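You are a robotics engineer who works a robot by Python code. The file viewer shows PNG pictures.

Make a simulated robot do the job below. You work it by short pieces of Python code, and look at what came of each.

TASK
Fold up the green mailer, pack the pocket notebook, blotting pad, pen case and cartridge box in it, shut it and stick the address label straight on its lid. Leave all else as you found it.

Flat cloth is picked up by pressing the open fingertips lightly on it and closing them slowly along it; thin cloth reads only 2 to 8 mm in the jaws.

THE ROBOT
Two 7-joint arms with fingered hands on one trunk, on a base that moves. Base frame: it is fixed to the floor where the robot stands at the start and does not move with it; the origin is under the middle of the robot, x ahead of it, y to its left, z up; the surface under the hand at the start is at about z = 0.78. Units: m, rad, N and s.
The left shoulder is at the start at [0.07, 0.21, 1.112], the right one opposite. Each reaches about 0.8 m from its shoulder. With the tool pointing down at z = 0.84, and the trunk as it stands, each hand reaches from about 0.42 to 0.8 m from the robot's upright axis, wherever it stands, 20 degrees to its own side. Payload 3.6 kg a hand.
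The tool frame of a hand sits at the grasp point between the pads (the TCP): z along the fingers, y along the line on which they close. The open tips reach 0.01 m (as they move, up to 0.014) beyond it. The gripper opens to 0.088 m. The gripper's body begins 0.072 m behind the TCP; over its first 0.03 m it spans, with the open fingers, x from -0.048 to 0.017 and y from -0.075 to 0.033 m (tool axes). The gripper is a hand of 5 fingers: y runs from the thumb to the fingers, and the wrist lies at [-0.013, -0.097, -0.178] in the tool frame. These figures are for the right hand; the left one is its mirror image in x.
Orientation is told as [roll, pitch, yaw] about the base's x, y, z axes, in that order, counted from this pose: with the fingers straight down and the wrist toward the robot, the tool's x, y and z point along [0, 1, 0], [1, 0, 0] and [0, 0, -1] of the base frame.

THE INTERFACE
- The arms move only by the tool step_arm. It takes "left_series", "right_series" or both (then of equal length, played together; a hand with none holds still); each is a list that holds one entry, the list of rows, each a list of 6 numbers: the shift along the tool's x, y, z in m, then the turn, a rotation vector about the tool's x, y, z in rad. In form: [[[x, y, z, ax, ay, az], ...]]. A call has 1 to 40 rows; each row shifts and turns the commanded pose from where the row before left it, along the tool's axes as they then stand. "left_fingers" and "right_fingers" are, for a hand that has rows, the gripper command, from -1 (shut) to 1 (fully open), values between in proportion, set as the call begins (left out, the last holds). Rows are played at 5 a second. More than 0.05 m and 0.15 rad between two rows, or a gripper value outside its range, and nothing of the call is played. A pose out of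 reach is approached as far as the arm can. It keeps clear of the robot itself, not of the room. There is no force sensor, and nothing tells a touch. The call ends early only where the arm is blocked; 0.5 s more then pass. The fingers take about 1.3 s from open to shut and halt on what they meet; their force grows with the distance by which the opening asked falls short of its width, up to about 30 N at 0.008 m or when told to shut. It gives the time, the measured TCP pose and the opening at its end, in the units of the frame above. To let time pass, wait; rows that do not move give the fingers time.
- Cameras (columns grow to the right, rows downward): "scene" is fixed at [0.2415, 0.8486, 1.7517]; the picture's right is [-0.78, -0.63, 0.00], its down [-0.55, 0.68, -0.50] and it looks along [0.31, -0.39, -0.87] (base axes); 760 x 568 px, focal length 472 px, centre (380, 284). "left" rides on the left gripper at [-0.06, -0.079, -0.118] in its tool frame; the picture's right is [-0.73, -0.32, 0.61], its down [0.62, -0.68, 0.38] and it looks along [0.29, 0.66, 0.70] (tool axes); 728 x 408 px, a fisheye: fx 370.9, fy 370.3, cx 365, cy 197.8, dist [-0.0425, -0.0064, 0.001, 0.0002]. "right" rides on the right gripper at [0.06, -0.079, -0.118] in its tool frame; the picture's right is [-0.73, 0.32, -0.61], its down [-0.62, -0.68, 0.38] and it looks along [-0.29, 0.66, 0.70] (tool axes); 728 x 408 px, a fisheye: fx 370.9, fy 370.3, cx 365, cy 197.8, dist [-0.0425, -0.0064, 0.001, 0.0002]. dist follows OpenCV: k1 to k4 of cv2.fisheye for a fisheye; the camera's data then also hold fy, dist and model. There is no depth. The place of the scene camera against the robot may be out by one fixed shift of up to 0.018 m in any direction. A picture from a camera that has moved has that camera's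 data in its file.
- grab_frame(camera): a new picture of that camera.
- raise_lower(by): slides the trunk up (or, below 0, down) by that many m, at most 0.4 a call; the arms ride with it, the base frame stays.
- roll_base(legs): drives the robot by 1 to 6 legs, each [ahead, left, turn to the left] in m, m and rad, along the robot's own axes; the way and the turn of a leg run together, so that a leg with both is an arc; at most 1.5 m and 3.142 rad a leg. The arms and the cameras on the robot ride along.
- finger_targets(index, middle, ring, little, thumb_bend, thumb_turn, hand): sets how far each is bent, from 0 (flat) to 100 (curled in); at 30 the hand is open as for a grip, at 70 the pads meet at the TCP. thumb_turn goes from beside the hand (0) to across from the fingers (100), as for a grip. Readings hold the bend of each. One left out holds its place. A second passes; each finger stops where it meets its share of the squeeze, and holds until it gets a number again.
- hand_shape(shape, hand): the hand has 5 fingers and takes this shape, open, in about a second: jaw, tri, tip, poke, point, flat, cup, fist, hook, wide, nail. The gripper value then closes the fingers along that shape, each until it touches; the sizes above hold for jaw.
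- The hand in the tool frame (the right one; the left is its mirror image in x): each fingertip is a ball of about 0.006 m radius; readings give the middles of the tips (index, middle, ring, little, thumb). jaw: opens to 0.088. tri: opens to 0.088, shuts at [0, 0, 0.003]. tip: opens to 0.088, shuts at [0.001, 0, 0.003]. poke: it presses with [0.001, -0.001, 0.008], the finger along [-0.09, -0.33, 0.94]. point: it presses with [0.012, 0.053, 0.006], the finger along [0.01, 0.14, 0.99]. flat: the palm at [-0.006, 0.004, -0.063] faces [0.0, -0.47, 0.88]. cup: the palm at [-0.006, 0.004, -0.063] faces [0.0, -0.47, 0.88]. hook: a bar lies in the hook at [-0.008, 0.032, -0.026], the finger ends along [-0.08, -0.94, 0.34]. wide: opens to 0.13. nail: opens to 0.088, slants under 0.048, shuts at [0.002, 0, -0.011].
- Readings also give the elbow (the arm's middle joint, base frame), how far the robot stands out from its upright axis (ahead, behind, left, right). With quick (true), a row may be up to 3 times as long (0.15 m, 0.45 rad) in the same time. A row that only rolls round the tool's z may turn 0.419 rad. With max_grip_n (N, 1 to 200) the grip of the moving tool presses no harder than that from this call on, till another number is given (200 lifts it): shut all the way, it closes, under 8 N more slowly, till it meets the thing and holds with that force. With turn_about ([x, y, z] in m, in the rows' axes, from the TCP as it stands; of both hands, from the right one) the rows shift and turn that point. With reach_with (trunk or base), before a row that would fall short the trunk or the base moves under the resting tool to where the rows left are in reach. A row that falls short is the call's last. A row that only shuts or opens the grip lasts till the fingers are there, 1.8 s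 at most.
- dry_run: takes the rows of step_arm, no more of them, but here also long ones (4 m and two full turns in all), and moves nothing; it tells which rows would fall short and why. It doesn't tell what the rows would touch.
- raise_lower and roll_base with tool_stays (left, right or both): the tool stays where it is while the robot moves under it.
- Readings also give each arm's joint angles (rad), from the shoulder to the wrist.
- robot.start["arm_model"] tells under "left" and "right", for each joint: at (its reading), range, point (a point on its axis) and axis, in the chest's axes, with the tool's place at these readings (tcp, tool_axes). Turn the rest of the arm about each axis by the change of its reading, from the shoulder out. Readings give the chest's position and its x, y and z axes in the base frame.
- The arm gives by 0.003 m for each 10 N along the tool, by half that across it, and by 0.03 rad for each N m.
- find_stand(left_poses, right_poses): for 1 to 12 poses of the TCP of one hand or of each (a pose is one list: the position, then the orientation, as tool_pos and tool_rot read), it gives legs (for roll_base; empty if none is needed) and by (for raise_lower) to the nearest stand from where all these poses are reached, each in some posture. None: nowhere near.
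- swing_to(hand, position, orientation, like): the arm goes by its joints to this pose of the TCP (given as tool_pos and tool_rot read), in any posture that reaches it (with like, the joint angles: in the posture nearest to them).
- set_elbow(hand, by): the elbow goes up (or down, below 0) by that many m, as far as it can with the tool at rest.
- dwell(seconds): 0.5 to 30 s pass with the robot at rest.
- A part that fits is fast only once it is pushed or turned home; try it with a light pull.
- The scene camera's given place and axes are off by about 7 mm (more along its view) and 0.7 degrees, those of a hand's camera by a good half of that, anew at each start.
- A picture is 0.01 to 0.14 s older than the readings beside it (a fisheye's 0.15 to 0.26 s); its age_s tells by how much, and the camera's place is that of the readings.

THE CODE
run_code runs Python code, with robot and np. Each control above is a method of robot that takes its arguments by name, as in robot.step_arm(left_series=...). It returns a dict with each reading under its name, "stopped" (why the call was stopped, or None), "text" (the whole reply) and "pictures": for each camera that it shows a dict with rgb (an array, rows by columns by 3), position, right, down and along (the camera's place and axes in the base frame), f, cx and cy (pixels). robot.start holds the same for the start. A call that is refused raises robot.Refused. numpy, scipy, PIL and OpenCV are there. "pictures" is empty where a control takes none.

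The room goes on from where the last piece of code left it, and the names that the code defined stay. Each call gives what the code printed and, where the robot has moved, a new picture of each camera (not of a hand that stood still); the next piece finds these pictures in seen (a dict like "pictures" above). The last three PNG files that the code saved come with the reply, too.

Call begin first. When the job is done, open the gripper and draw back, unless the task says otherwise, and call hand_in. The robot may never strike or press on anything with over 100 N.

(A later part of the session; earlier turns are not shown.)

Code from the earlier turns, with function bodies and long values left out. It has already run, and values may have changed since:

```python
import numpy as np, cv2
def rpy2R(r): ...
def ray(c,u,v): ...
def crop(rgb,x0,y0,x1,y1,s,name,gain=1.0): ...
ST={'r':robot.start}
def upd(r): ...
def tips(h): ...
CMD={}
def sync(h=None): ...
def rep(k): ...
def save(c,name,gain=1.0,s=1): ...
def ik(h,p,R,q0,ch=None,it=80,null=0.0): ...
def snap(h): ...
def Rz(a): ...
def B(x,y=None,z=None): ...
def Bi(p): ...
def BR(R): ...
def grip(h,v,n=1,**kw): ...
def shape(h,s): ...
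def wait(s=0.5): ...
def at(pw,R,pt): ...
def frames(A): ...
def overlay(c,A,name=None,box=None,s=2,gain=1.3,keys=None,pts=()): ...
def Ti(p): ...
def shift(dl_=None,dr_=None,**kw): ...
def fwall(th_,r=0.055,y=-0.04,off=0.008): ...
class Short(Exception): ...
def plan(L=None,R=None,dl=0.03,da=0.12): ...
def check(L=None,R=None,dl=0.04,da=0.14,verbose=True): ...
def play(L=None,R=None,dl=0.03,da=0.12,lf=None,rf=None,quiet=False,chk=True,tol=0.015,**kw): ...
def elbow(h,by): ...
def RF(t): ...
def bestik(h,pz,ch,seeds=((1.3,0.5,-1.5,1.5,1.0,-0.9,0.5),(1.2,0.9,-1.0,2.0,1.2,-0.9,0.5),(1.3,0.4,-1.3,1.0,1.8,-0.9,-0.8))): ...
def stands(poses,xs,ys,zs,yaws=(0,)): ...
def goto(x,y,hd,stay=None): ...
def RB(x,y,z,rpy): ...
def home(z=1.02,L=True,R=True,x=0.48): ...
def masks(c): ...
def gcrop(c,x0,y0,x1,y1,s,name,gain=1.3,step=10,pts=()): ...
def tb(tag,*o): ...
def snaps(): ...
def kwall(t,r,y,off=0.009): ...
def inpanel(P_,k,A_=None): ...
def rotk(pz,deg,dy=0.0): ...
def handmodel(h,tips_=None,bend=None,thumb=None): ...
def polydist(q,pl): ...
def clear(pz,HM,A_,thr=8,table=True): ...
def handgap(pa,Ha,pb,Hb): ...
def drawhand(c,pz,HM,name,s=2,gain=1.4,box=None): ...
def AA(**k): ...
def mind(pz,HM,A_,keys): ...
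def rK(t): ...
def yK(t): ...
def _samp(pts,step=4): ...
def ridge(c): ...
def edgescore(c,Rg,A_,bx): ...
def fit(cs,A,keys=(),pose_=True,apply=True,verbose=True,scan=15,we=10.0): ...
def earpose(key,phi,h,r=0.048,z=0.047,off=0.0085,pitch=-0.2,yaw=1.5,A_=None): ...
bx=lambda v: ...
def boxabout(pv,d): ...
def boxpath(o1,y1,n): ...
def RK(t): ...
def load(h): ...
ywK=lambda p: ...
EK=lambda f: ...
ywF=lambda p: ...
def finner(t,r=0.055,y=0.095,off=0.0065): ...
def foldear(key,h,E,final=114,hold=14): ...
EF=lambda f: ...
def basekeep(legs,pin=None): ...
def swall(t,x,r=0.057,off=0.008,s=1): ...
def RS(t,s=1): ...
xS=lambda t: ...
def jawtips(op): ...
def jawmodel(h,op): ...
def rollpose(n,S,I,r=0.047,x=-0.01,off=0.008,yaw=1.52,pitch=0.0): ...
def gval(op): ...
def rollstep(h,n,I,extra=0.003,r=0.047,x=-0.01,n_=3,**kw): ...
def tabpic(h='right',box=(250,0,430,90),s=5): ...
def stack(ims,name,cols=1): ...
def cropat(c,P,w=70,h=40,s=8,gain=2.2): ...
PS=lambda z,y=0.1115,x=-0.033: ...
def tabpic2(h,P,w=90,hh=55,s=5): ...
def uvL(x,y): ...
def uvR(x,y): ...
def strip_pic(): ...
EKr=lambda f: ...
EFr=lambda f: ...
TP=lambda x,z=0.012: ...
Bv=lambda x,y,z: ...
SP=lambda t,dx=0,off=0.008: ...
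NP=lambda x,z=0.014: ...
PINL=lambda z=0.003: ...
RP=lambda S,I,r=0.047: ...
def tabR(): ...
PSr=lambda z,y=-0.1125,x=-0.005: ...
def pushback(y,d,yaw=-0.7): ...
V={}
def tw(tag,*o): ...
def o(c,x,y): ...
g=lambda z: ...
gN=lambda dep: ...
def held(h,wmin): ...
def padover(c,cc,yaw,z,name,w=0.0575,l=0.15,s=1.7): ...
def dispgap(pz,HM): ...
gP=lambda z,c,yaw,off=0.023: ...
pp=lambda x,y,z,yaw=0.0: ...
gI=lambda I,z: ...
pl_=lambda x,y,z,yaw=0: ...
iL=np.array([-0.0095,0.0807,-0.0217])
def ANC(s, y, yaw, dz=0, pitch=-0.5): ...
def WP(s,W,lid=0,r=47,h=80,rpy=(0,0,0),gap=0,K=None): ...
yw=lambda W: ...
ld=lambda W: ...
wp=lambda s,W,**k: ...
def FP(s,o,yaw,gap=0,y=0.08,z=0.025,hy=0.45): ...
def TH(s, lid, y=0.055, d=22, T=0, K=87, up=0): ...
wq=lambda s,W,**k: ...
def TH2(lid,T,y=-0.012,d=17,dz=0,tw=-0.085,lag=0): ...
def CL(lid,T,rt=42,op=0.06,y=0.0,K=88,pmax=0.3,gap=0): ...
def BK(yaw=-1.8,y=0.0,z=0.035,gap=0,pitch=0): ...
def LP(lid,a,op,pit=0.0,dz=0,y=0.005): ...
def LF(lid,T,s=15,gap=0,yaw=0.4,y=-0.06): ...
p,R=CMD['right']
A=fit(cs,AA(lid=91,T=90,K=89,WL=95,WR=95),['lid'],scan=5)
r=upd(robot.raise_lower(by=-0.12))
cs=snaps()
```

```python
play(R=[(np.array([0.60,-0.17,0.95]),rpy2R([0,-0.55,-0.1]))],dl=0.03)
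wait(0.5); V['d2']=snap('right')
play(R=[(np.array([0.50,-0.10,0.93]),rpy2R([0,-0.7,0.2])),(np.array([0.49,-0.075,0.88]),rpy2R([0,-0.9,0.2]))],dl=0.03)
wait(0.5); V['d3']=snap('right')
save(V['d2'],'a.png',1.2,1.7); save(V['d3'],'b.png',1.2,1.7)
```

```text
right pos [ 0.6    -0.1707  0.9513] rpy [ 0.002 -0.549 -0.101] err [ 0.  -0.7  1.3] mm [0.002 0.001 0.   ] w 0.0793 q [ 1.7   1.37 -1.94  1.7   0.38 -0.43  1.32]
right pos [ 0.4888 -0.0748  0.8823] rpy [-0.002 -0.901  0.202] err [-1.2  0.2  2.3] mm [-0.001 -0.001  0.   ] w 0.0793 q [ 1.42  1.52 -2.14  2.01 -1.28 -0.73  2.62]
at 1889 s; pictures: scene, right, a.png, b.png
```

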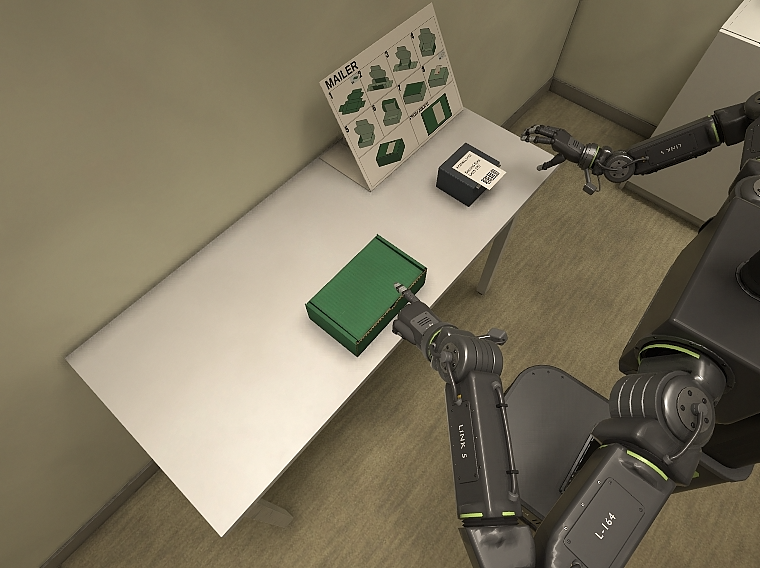

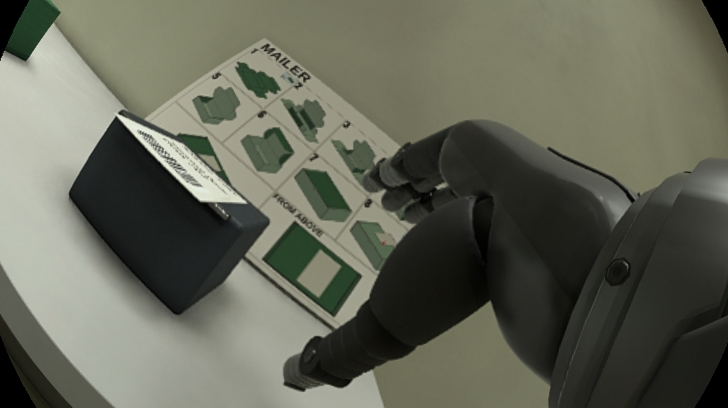

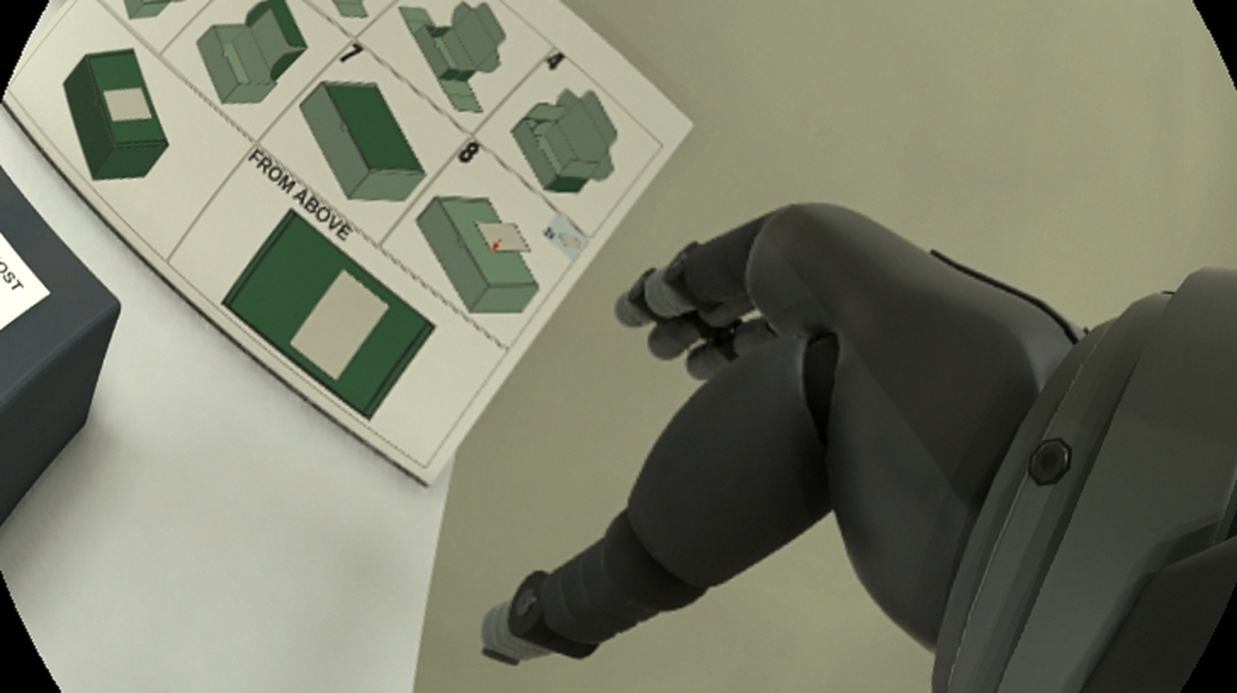

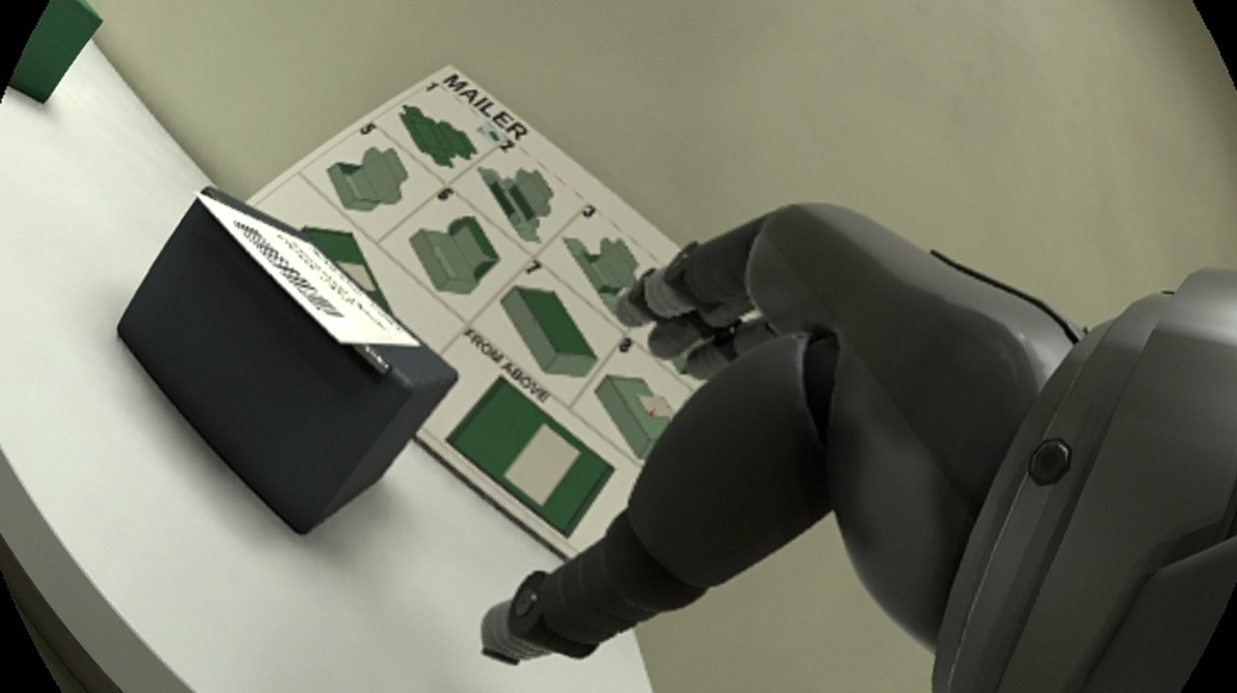

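```python
gcrop(V['d2'],120,110,270,255,7,'a.png',1.4); gcrop(V['d1'][2],130,140,300,300,6,'b.png',1.0); gcrop(V['d3'],105,100,275,230,6,'c.png',1.0)
```

```text
at 1889 s; pictures: a.png, b.png, c.png
```

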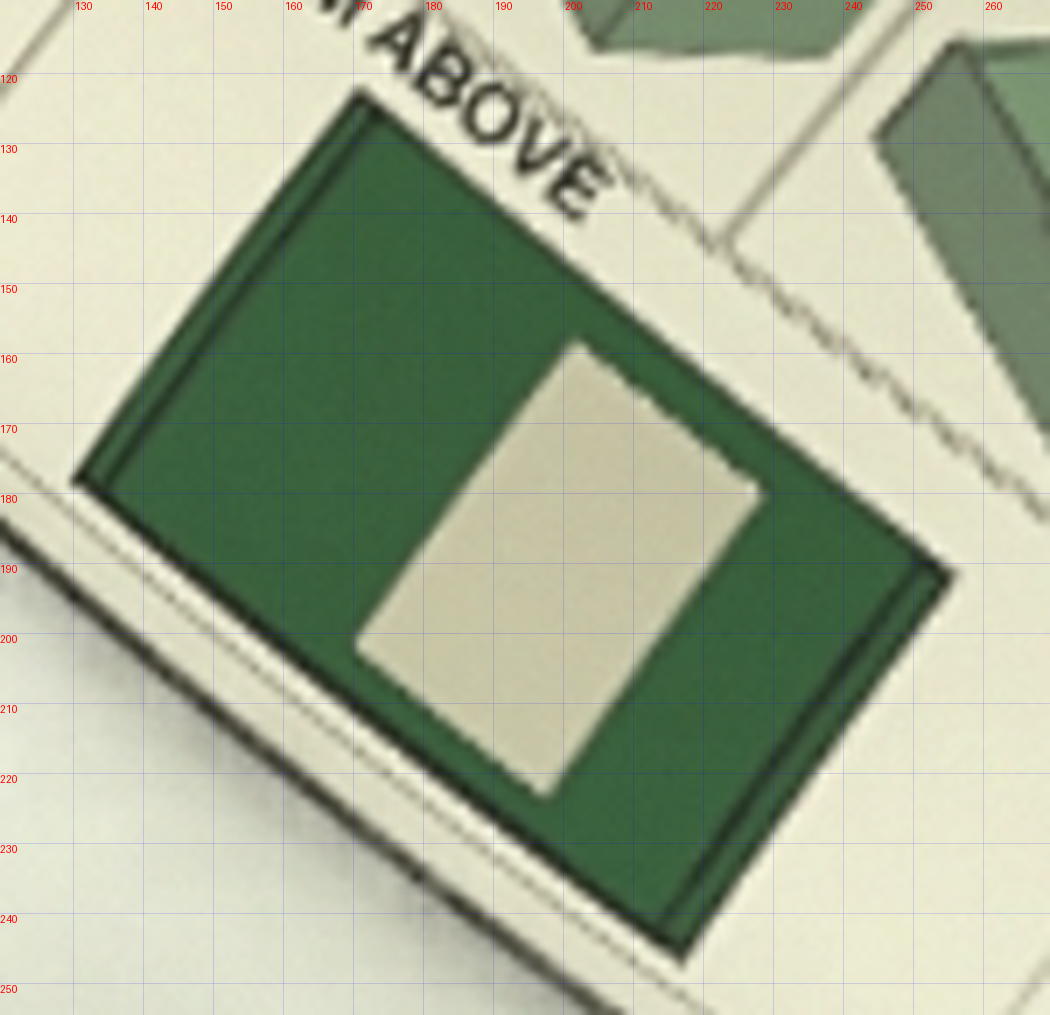

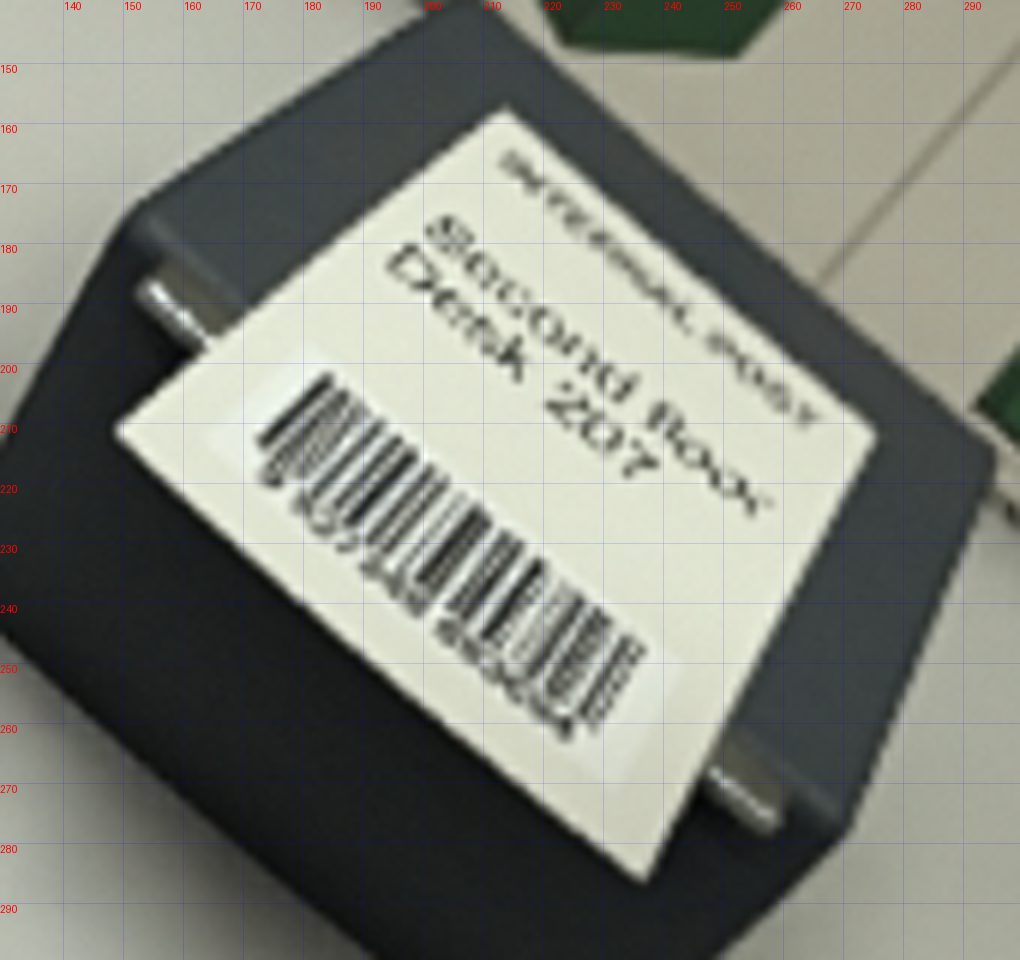

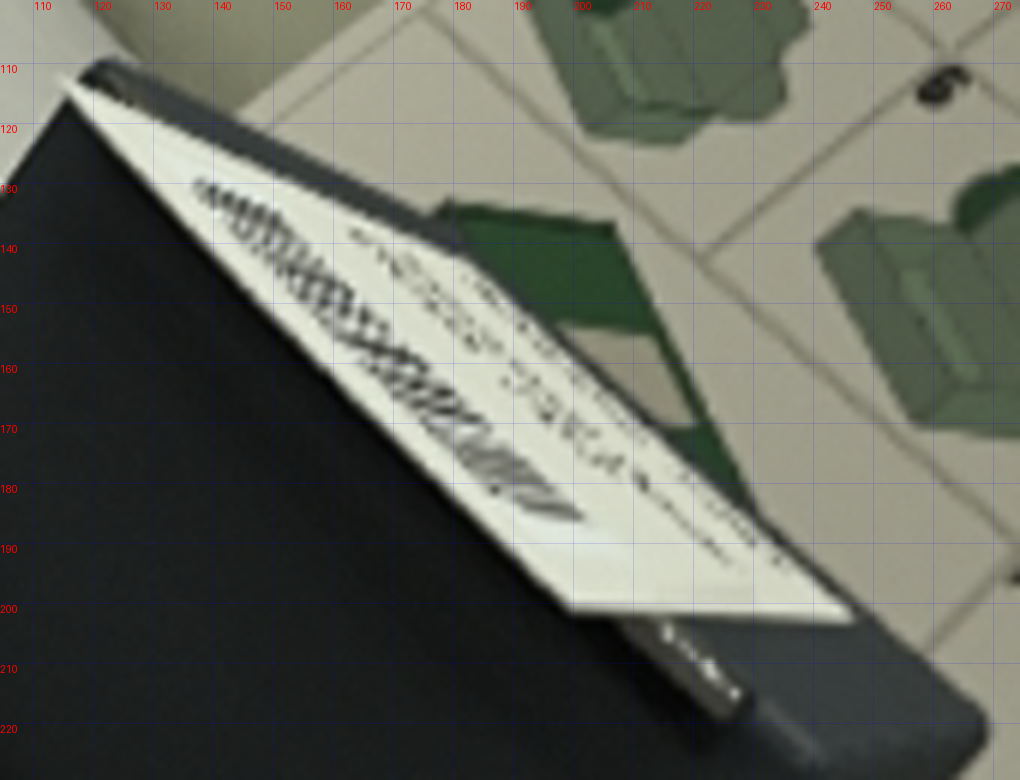

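```python
def px(X,Y,x0,y0,s): return (x0+X/s-0.5,y0+Y/s-0.5)
def rdir(c,uv):
    r=ray(c,*uv); return np.asarray(r[1] if isinstance(r,tuple) else r)
c=V['d2']; Rc=np.array([c['right'],c['down'],c['along']])
def nrm(X,Y):
    d=Rc@rdir(c,px(X,Y,120,110,7)); return d[:2]/d[2]
outer=[(358,88),(958,572),(684,966),(70,481)]   # back-left, back-right, front-right, front-left
dst=np.array([(73,119),(73,-119),(-73,-119),(-73,119)],float)
H=cv2.getPerspectiveTransform(np.float32([nrm(*q) for q in outer]),np.float32(dst))
lab=[(575,338),(767,491),(547,802),(352,648)]
Lc=cv2.perspectiveTransform(np.float32([[nrm(*q) for q in lab]]),H)[0]; print(np.round(Lc,1),Lc.mean(0))
c1,c3=V['d1'][2],V['d3']
P1=lambda X,Y:(c1,)+px(X,Y,130,140,6); P3=lambda X,Y:(c3,)+px(X,Y,105,100,6)
LB={}
for k,a,b in (('nearL',(112,430),(58,78)),('nearR',(645,886),(568,612)),('farR',(880,435),(858,624)),('farL',(506,103),(462,252)),('barR',(775,828),(742,700)),('topR',(850,830),(822,770)),('backR',(997,460),(988,725))):
    try: LB[k]=tw(k,P1(*a),P3(*b))
    except Exception as e: print(e)
print(np.linalg.norm(LB['nearL']-LB['nearR']),np.linalg.norm(LB['farR']-LB['nearR']))
```

```text
[[ 56.7  17. ]
 [ 56.7 -57.6]
 [-57.8 -57.5]
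 [-57.4  17.2]] [ -0.4477 -20.2201]
nearL [0.5151 0.0748 0.8548] [0.2 0.2]
nearR [ 0.5113 -0.0018  0.8548] [0.4 0.4]
farR [ 0.6272 -0.0061  0.8549] [0.4 0.4]
farL [0.6273 0.0714 0.8564] [1.2 1.2]
barR [ 0.5347 -0.0141  0.8544] [0. 0.]
topR [ 0.545  -0.0234  0.8528] [0.6 0.6]
backR [ 0.6493 -0.0268  0.8531] [0.3 0.3]
0.07671836213733763 0.11601066965252844
at 1889 s; pictures: none, as the robot has not moved
```

```python
play(R=[(np.array([0.42,-0.07,0.93]),rpy2R([0,-0.8,0.1]))],dl=0.03)
shape('right','tri'); grip('right',gval(0.03),2); HT=handmodel('right')
lyaw=-0.045; nC=(LB['nearL']+LB['nearR'])/2
def GL(depth=0.0085,pit=-1.46,dz=0): return (nC+Rz(lyaw)@np.array([depth,0,0])+np.array([0,0,dz]),rpy2R([0,pit,lyaw]))
print(clear(GL(),HT,A,thr=60))
P=GL()[0]+HT[0]@GL()[1].T
for n in dict.fromkeys(HT[2]):
    m=np.array(HT[2])==n; t=np.array([Ti(p) for p in P[m]]); d=np.hypot(np.maximum(0,-0.1705-t[:,0]),np.maximum(0,P[m][:,2]-0.78))-HT[1][m]; print(n,round(d.min()*1000),end='; ')
def PLc(pit=-1.25,z=0.095): return (B(-0.057+0.0085,-0.02,z),BR(rpy2R([0,pit,0])))
print()
for bx,by,cz in ((-0.02,0.27,1.12),(-0.08,0.25,1.12),(-0.08,0.25,1.02),(-0.14,0.25,1.05)):
    ch=(np.array([bx,by,cz]),Rz(0))
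    for s in ((0.3,0.3,-0.3,1.3,-0.2,0.8,0.3),):
        q,e,m=ik('right',*GL(),s,ch,it=80,null=0.08); print(bx,by,cz,np.round(q,2),round(e,4),round(m,2))
```

```text
right pos [ 0.4185 -0.0691  0.9318] rpy [ 0.001 -0.797  0.097] err [-1.5  0.9  1.8] mm [ 0.     0.003 -0.002] w 0.0793 q [ 1.4   1.83 -2.01  2.39 -0.86 -0.61  2.15]
['table:thumbM 45']
palm 38; flange 22; wrist 45; cam 39; indexP 103; index 89; middleP 105; middle 89; ringP 97; ring 68; littleP 90; little 67; thumbM 45; thumbP 46; thumb 46; 
-0.02 0.27 1.12 [-0.11  0.07  0.01  1.66  0.14  0.56 -0.07] 0.0 0.48
-0.08 0.25 1.12 [ 0.09  0.04 -0.03  1.45  0.15  0.57 -0.12] 0.0 0.44
-0.08 0.25 1.02 [ 0.1  -0.01  0.03  1.78  0.01  0.23 -0.03] 0.0 0.39
-0.14 0.25 1.05 [ 0.28  0.01  0.01  1.43  0.08  0.39 -0.08] 0.0 0.41
at 1895 s; pictures: scene, right
```

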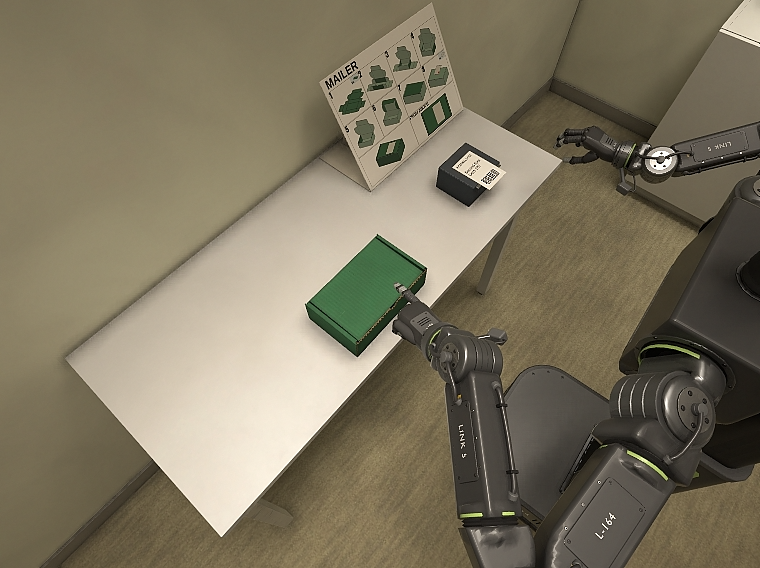

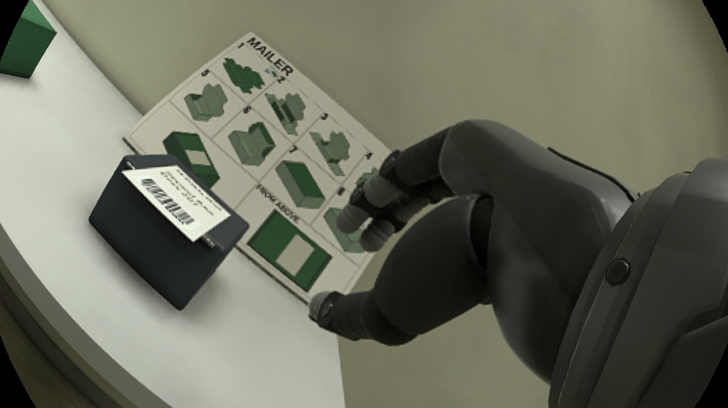

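```python
goto(-0.10,0.26,0.0)
r=upd(robot.raise_lower(by=-0.03)); sync()
r=upd(robot.swing_to(hand='right',position=[0.41,0.03,0.92],orientation=[0,-1.3,-0.045],like=[-0.1,0.15,-0.1,1.9,0.1,0.3,0.0])); sync(); rep('right'); print(r['stopped'],r['right_elbow'])
play(R=[GL(-0.06,dz=0.0),GL(-0.025)],dl=0.02)
cs=snaps(); V['d4']=cs[2]; overlay(cs[2],A,'a.png',None,1.7,keys=[],pts=[LB[k] for k in ('nearL','nearR','barR')]+[nC]); print(np.round(tips('right')[[0,1,4]],4))
```

```text
[-0.0998, 0.2565, 0.007]
Traceback (most recent call last):
  File "code237", line 3, in <module>
    r=upd(robot.swing_to(hand='right',position=[0.41,0.03,0.92],orientation=[0,-1.3,-0.045],like=[-0.1,0.15,-0.1,1.9,0.1,0.3,0.0])); sync(); rep('right'); print(r['stopped'],r['right_elbow'])
          ~~~~~~~~~~~~~~^^^^^^^^^^^^^^^^^^^^^^^^^^^^^^^^^^^^^^^^^^^^^^^^^^^^^^^^^^^^^^^^^^^^^^^^^^^^^^^^^^^^^^^^^^^^^^^^^^^^^^^^^^
Refused: it found no way there; nothing moved
at 1898 s; pictures: scene, right, left
```

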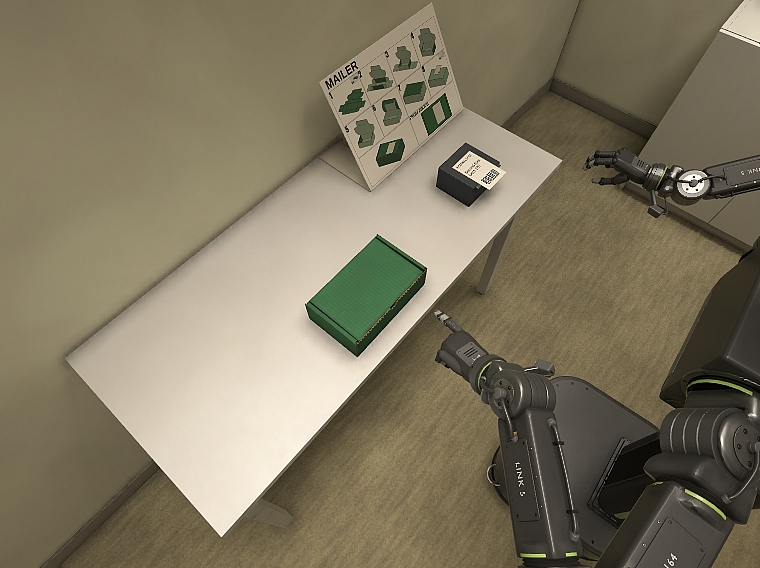

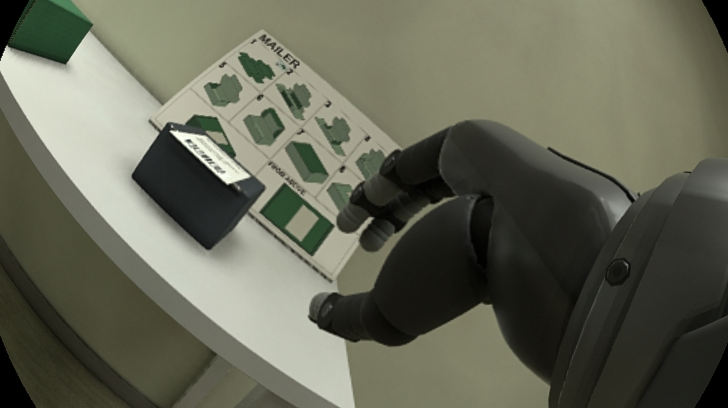

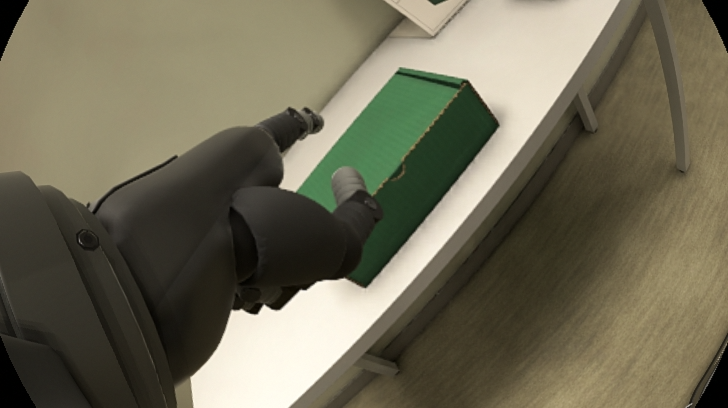

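```python
play(R=[(np.array([0.40,-0.03,0.92]),rpy2R([0,-0.7,0.0]))],dl=0.03)
elbow('right',-0.3); rep('right')
check(R=[(np.array([0.41,0.03,0.90]),rpy2R([0,-1.3,-0.045])),GL(-0.06),GL()])
```

```text
right pos [ 0.4001 -0.0304  0.9192] rpy [ 0.003 -0.7   -0.006] err [ 0.1 -0.4 -0.8] mm [ 0.002 -0.    -0.004] w 0.0294 q [ 1.42  1.5  -1.83  2.4  -0.24 -0.92  1.74]
right elbow [-0.0252, -0.2004, 0.9131] [-0.17  0.96  0.03  2.4   0.09 -0.87  0.9 ]
right pos [ 0.4005 -0.0302  0.919 ] rpy [ 0.003 -0.7   -0.004] err [0. 0. 0.] mm [0. 0. 0.] w 0.0294 q [-0.17  0.96  0.03  2.4   0.09 -0.87  0.9 ]
check 9 ok
at 1902 s; pictures: scene, right
```

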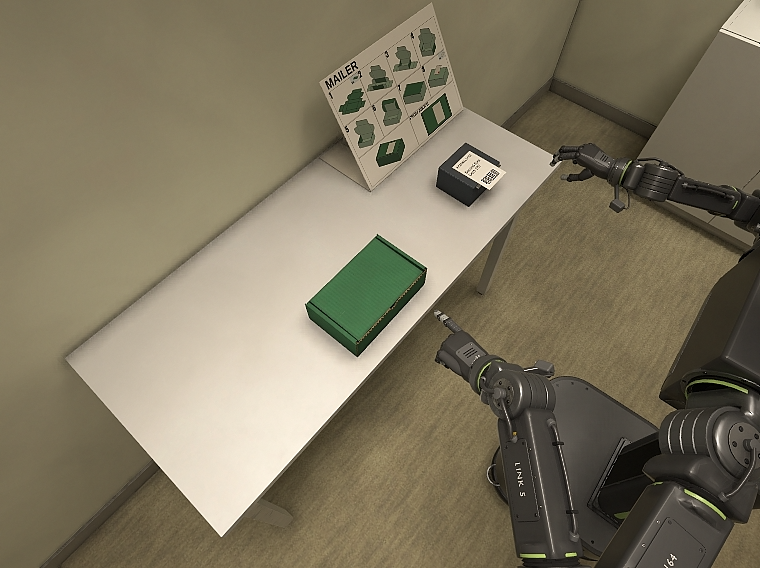

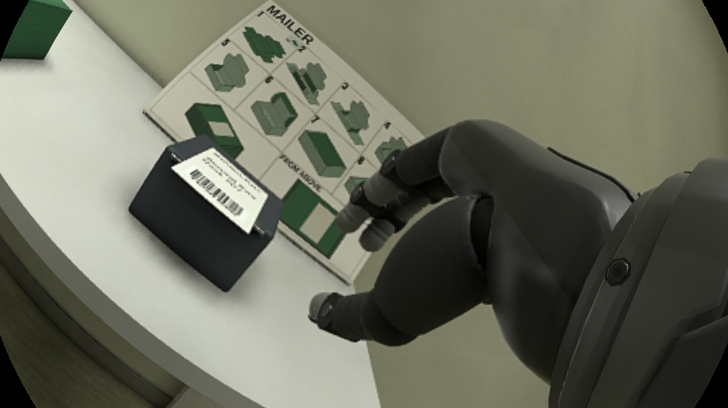

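```python
play(R=[(np.array([0.41,0.03,0.90]),rpy2R([0,-1.3,-0.045])),GL(-0.06),GL(-0.025)],dl=0.02,da=0.1)
cs=snaps(); V['d4']=cs[2]; overlay(cs[2],A,'a.png',None,1.7,keys=[],pts=[LB[k] for k in ('nearL','nearR','barR')]+[nC],gain=1.8); print(np.round(tips('right')[[0,1,4]],4),ST['r']['right_elbow']); crop(cs[0]['rgb'],420,130,560,250,7,'b.png',1.3)
```

```text
right pos [0.488  0.0393 0.8547] rpy [-0.004 -1.462 -0.034] err [-0.3  1.7 -0.1] mm [-0.001 -0.002  0.007] w 0.0294 q [ 0.03 -0.12  0.19  1.63 -0.38  0.49  0.31]
[[0.4961 0.0454 0.8748]
 [0.4959 0.0307 0.8751]
 [0.4903 0.0386 0.8327]] [0.0078, 0.0813, 0.789]
at 1906 s; pictures: scene, right, a.png, b.png
```

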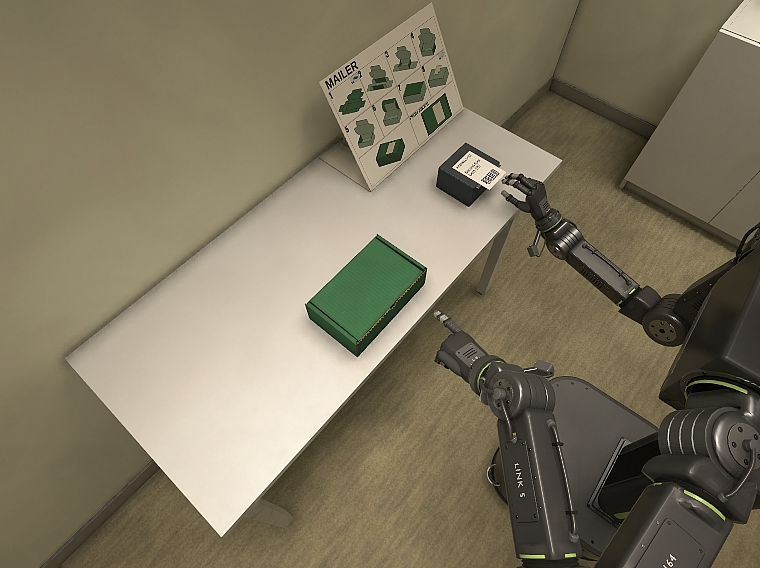

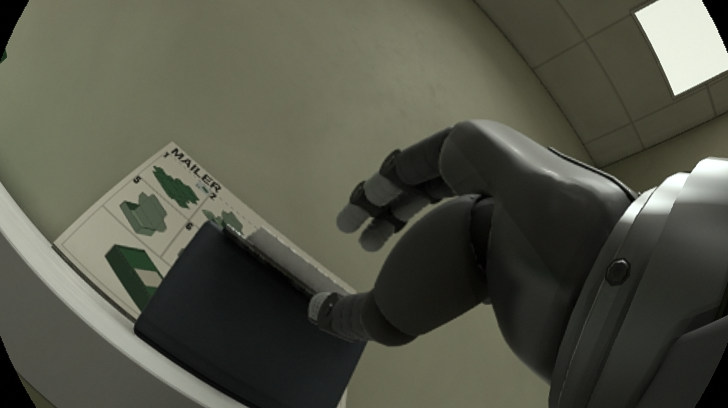

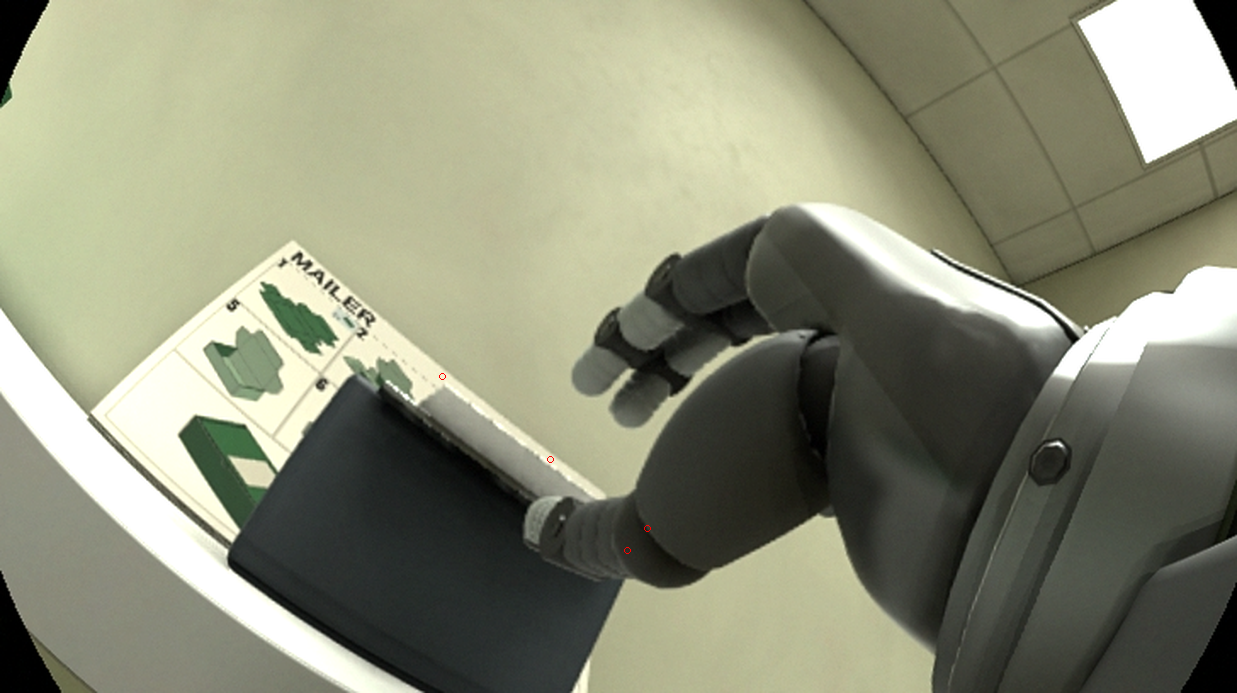

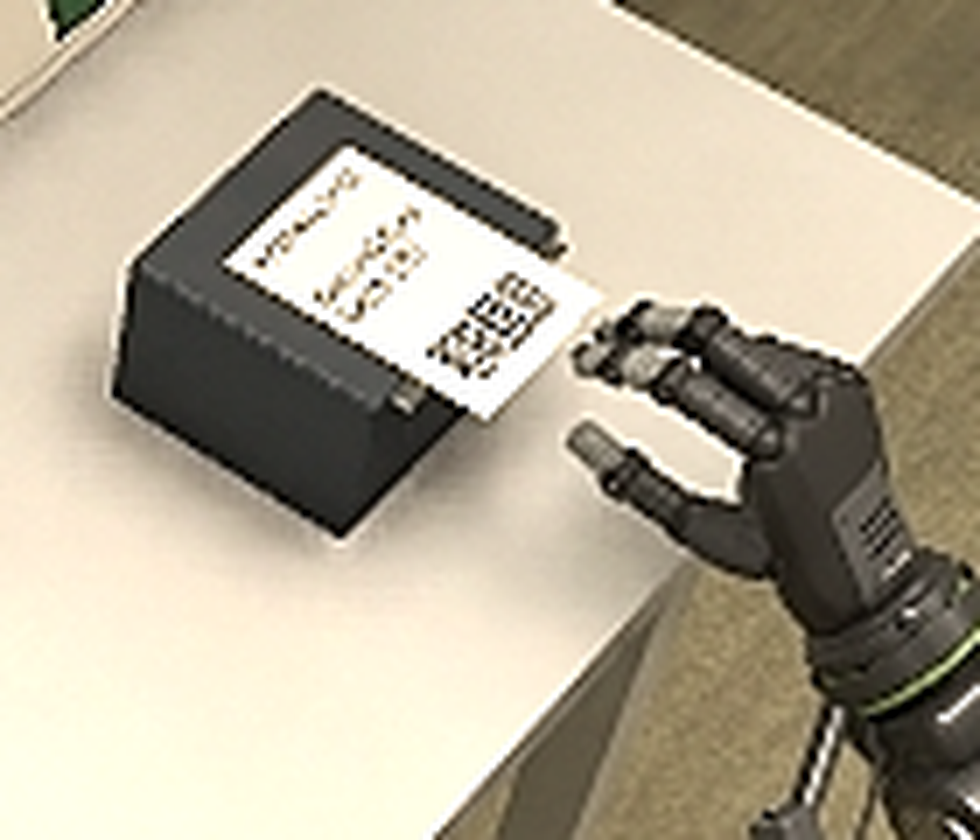

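```python
tw('nearL',P1(112,430),P3(58,78),(V['d4'],440/1.7-0.5,386/1.7-0.5))
play(L=[(np.array([0.45,0.30,0.95]),rpy2R([0,-0.4,-0.7])),(np.array([0.55,0.17,0.90]),rpy2R([0,-0.6,-1.2]))],dl=0.03)
cs=snaps(); V['d5']=cs[1]; overlay(cs[1],A,'a.png',None,1.7,keys=[],pts=[LB[k] for k in ('nearL','nearR','farL')]+list(tips('right')[[0,4]]),gain=1.3)
```

```text
nearL [0.5162 0.0746 0.8537] [0.5 1.1 1.4]
left pos [0.5495 0.1713 0.9017] rpy [ 0.004 -0.598 -1.2  ] err [-0.5  1.3  1.7] mm [ 0.003 -0.002  0.002] w 0.0397 q [ 1.73  0.14 -2.29  1.06  0.79  0.48  1.11]
at 1910 s; pictures: scene, left, a.png
```

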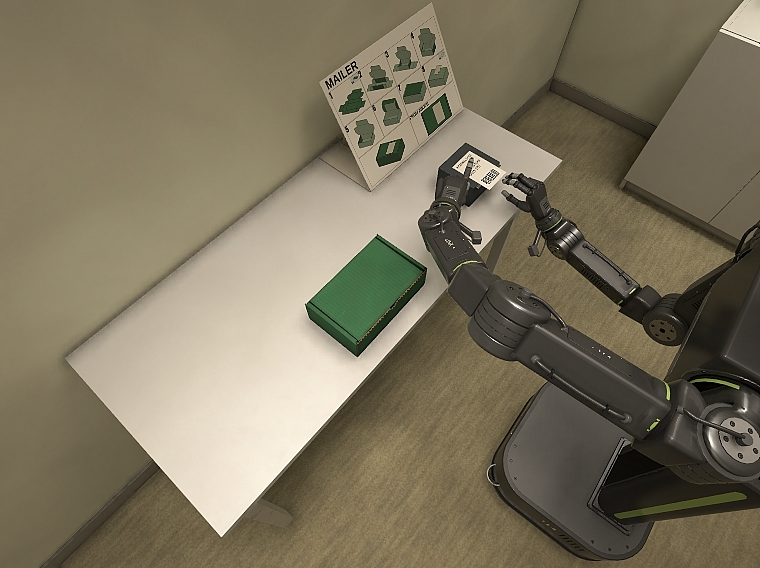

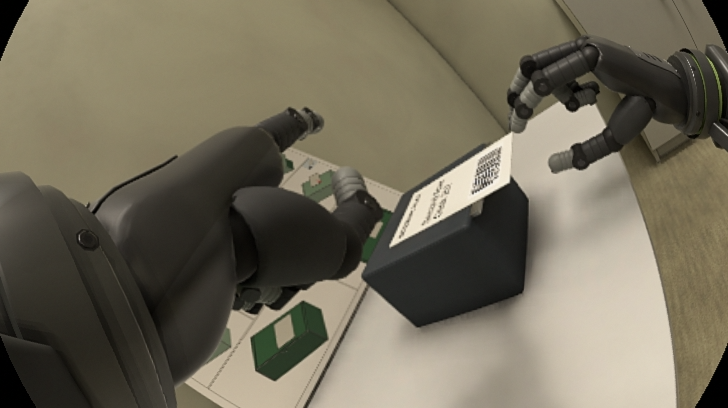

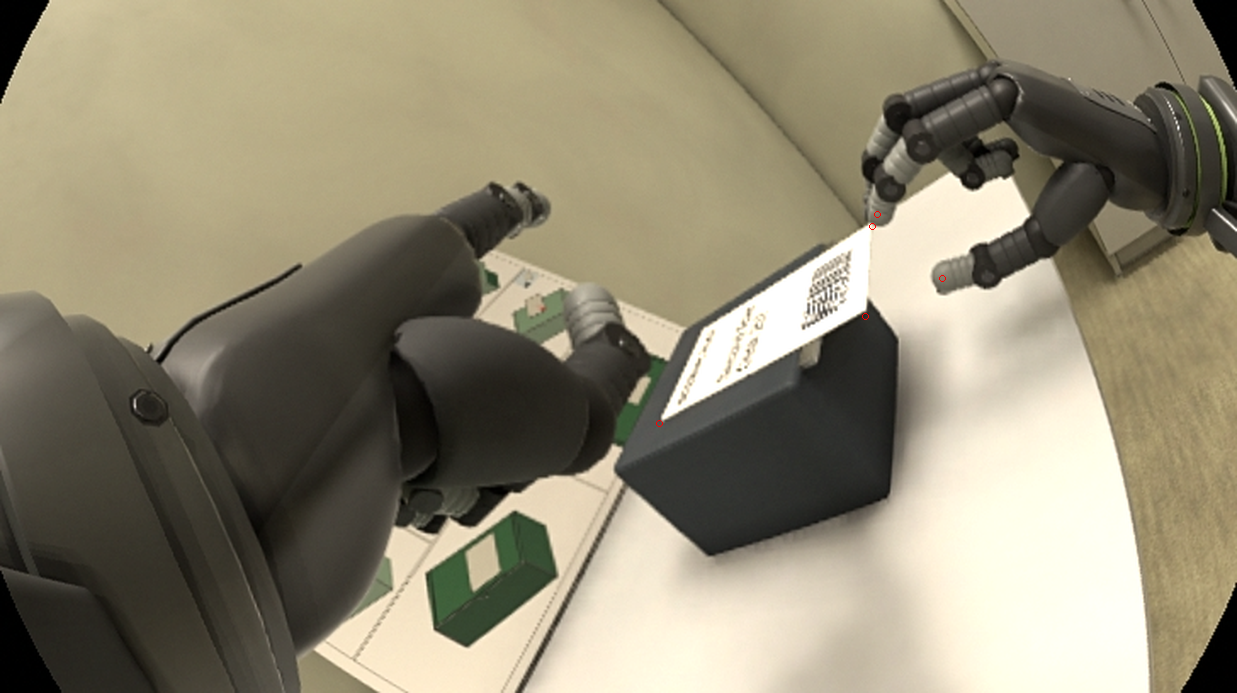

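```python
play(R=[GL(0.0095,dz=-0.0003)],dl=0.006); print(load('right'))
grip('right',gval(0.012),3)
cs=snaps(); print(np.round(tips('right')[[0,1,4]],4)); crop(cs[1]['rgb'],400,40,660,260,4.5,'a.png',1.3); crop(cs[2]['rgb'],230,130,470,330,4.5,'b.png',2.0)
```

```text
right pos [0.522 0.036 0.854] rpy [ 0.007 -1.46  -0.048] err [-0.7 -0.  -0.5] mm [ 0.001 -0.     0.004] w 0.0294 q [ 0.12 -0.04  0.12  1.51 -0.18  0.49  0.14]
(array([-0.7, -0. , -0.5]), array([ 1., -0.,  4.]))
[[0.5272 0.043  0.8655]
 [0.5265 0.0272 0.8654]
 [0.5224 0.0356 0.8404]]
at 1914 s; pictures: scene, right, a.png, b.png
```

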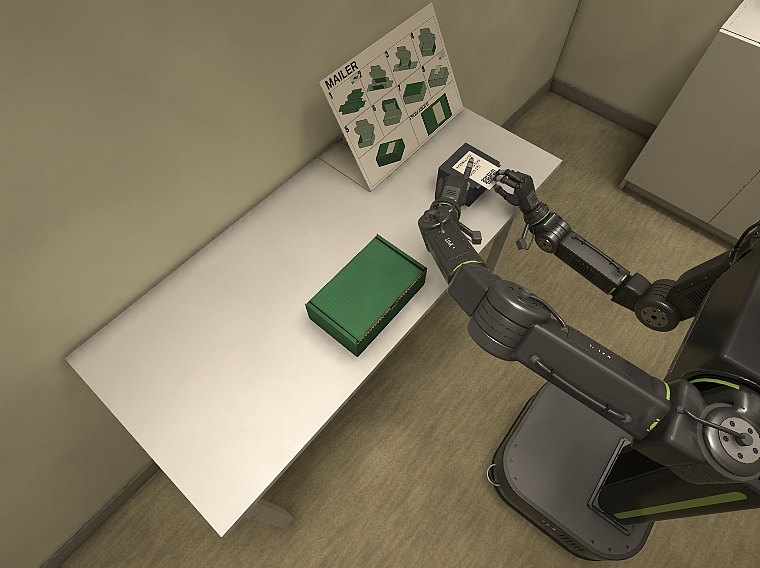

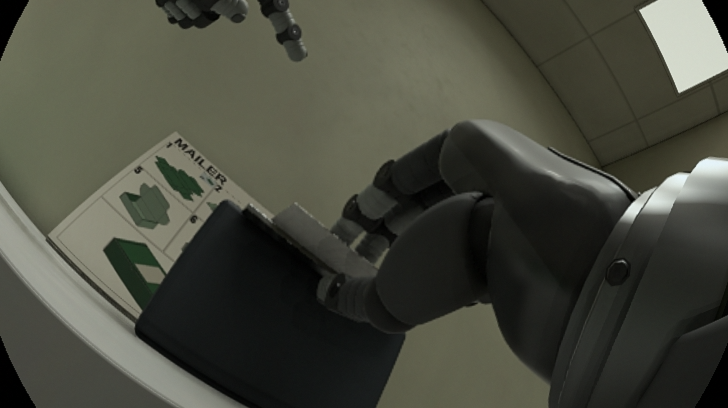

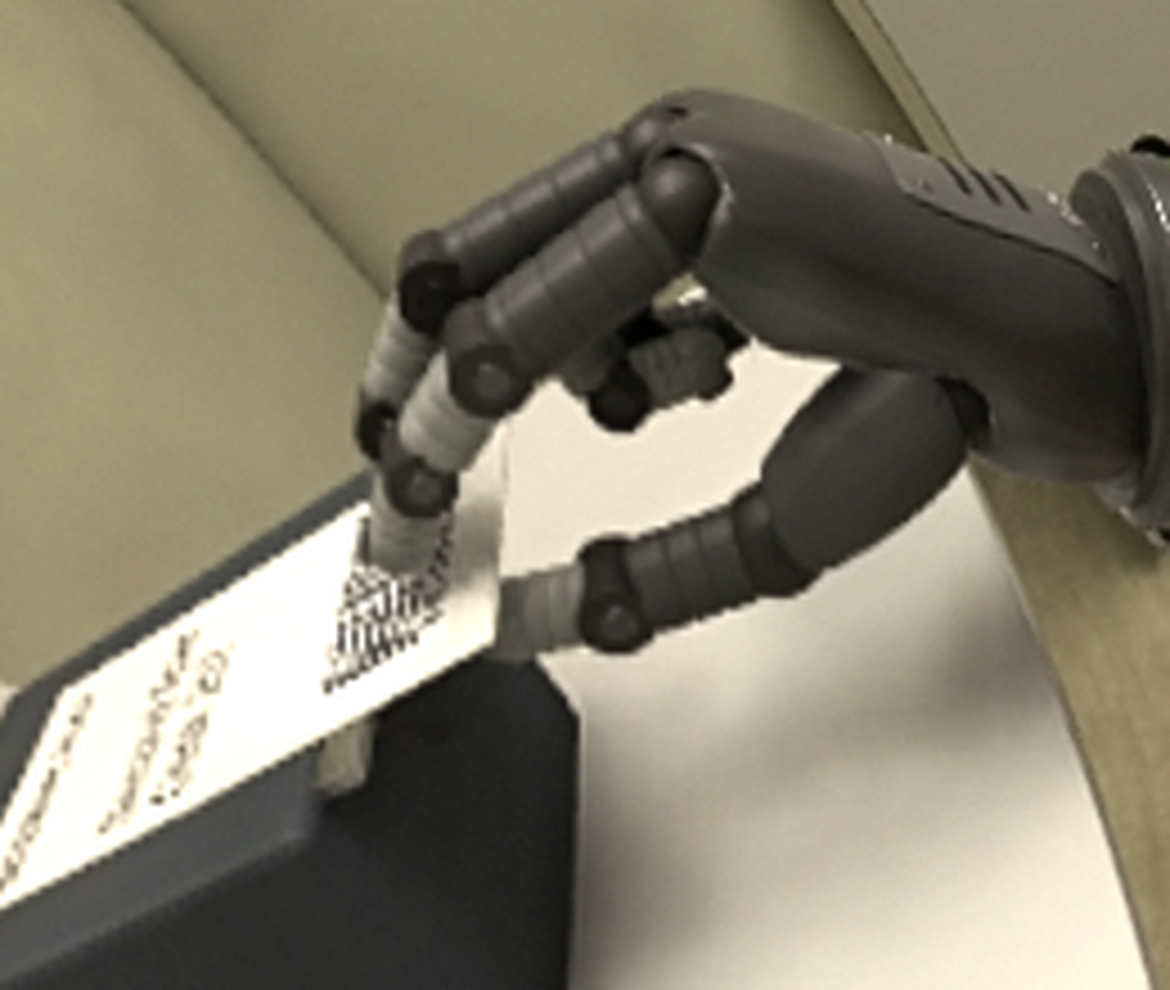

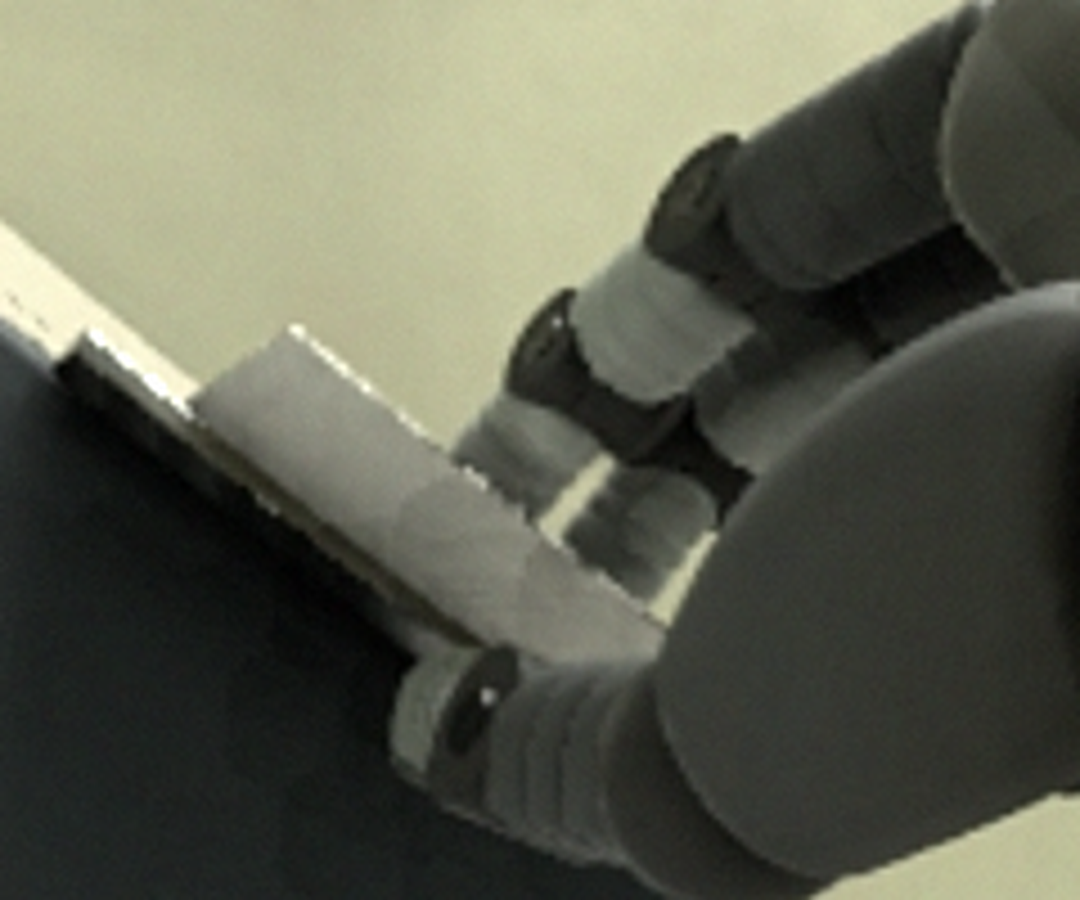

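```python
play(R=[GL(0.0105,pit=-1.52,dz=0.0012)],dl=0.004,da=0.04); print(np.round(tips('right')[[0,1,4]],4))
grip('right',-1,5,max_grip_n=7); wait(0.5)
cs=snaps(); print(np.round(tips('right')[[0,1,4]],4),ST['r']['right_grip_width'],ST['r']['right_fingertips'],load('right')); crop(cs[1]['rgb'],360,40,660,300,4,'a.png',1.3); crop(cs[2]['rgb'],230,130,470,330,4.5,'b.png',2.0)
```

```text
right pos [0.5222 0.0357 0.8547] rpy [-0.07  -1.52   0.028] err [-1.5 -0.3 -1.3] mm [-0.004  0.     0.003] w 0.0116 q [ 0.14 -0.02  0.1   1.45 -0.1   0.58  0.08]
[[0.5267 0.0428 0.8665]
 [0.526  0.027  0.8664]
 [0.5234 0.0352 0.8411]]
[[0.5272 0.0449 0.8591]
 [0.5262 0.0291 0.8588]
 [0.5248 0.0376 0.8501]] 0.0 [[0.0078, 0.0037, 0.0032], [-0.008, 0.0033, 0.0029], [-0.021, -0.004, -0.0551], [-0.0312, -0.0045, -0.0586], [0.0005, -0.0054, 0.0015]] (array([-0.2,  1.2, -0.4]), array([-4., -2.,  5.]))
at 1918 s; pictures: scene, right, a.png, b.png
```

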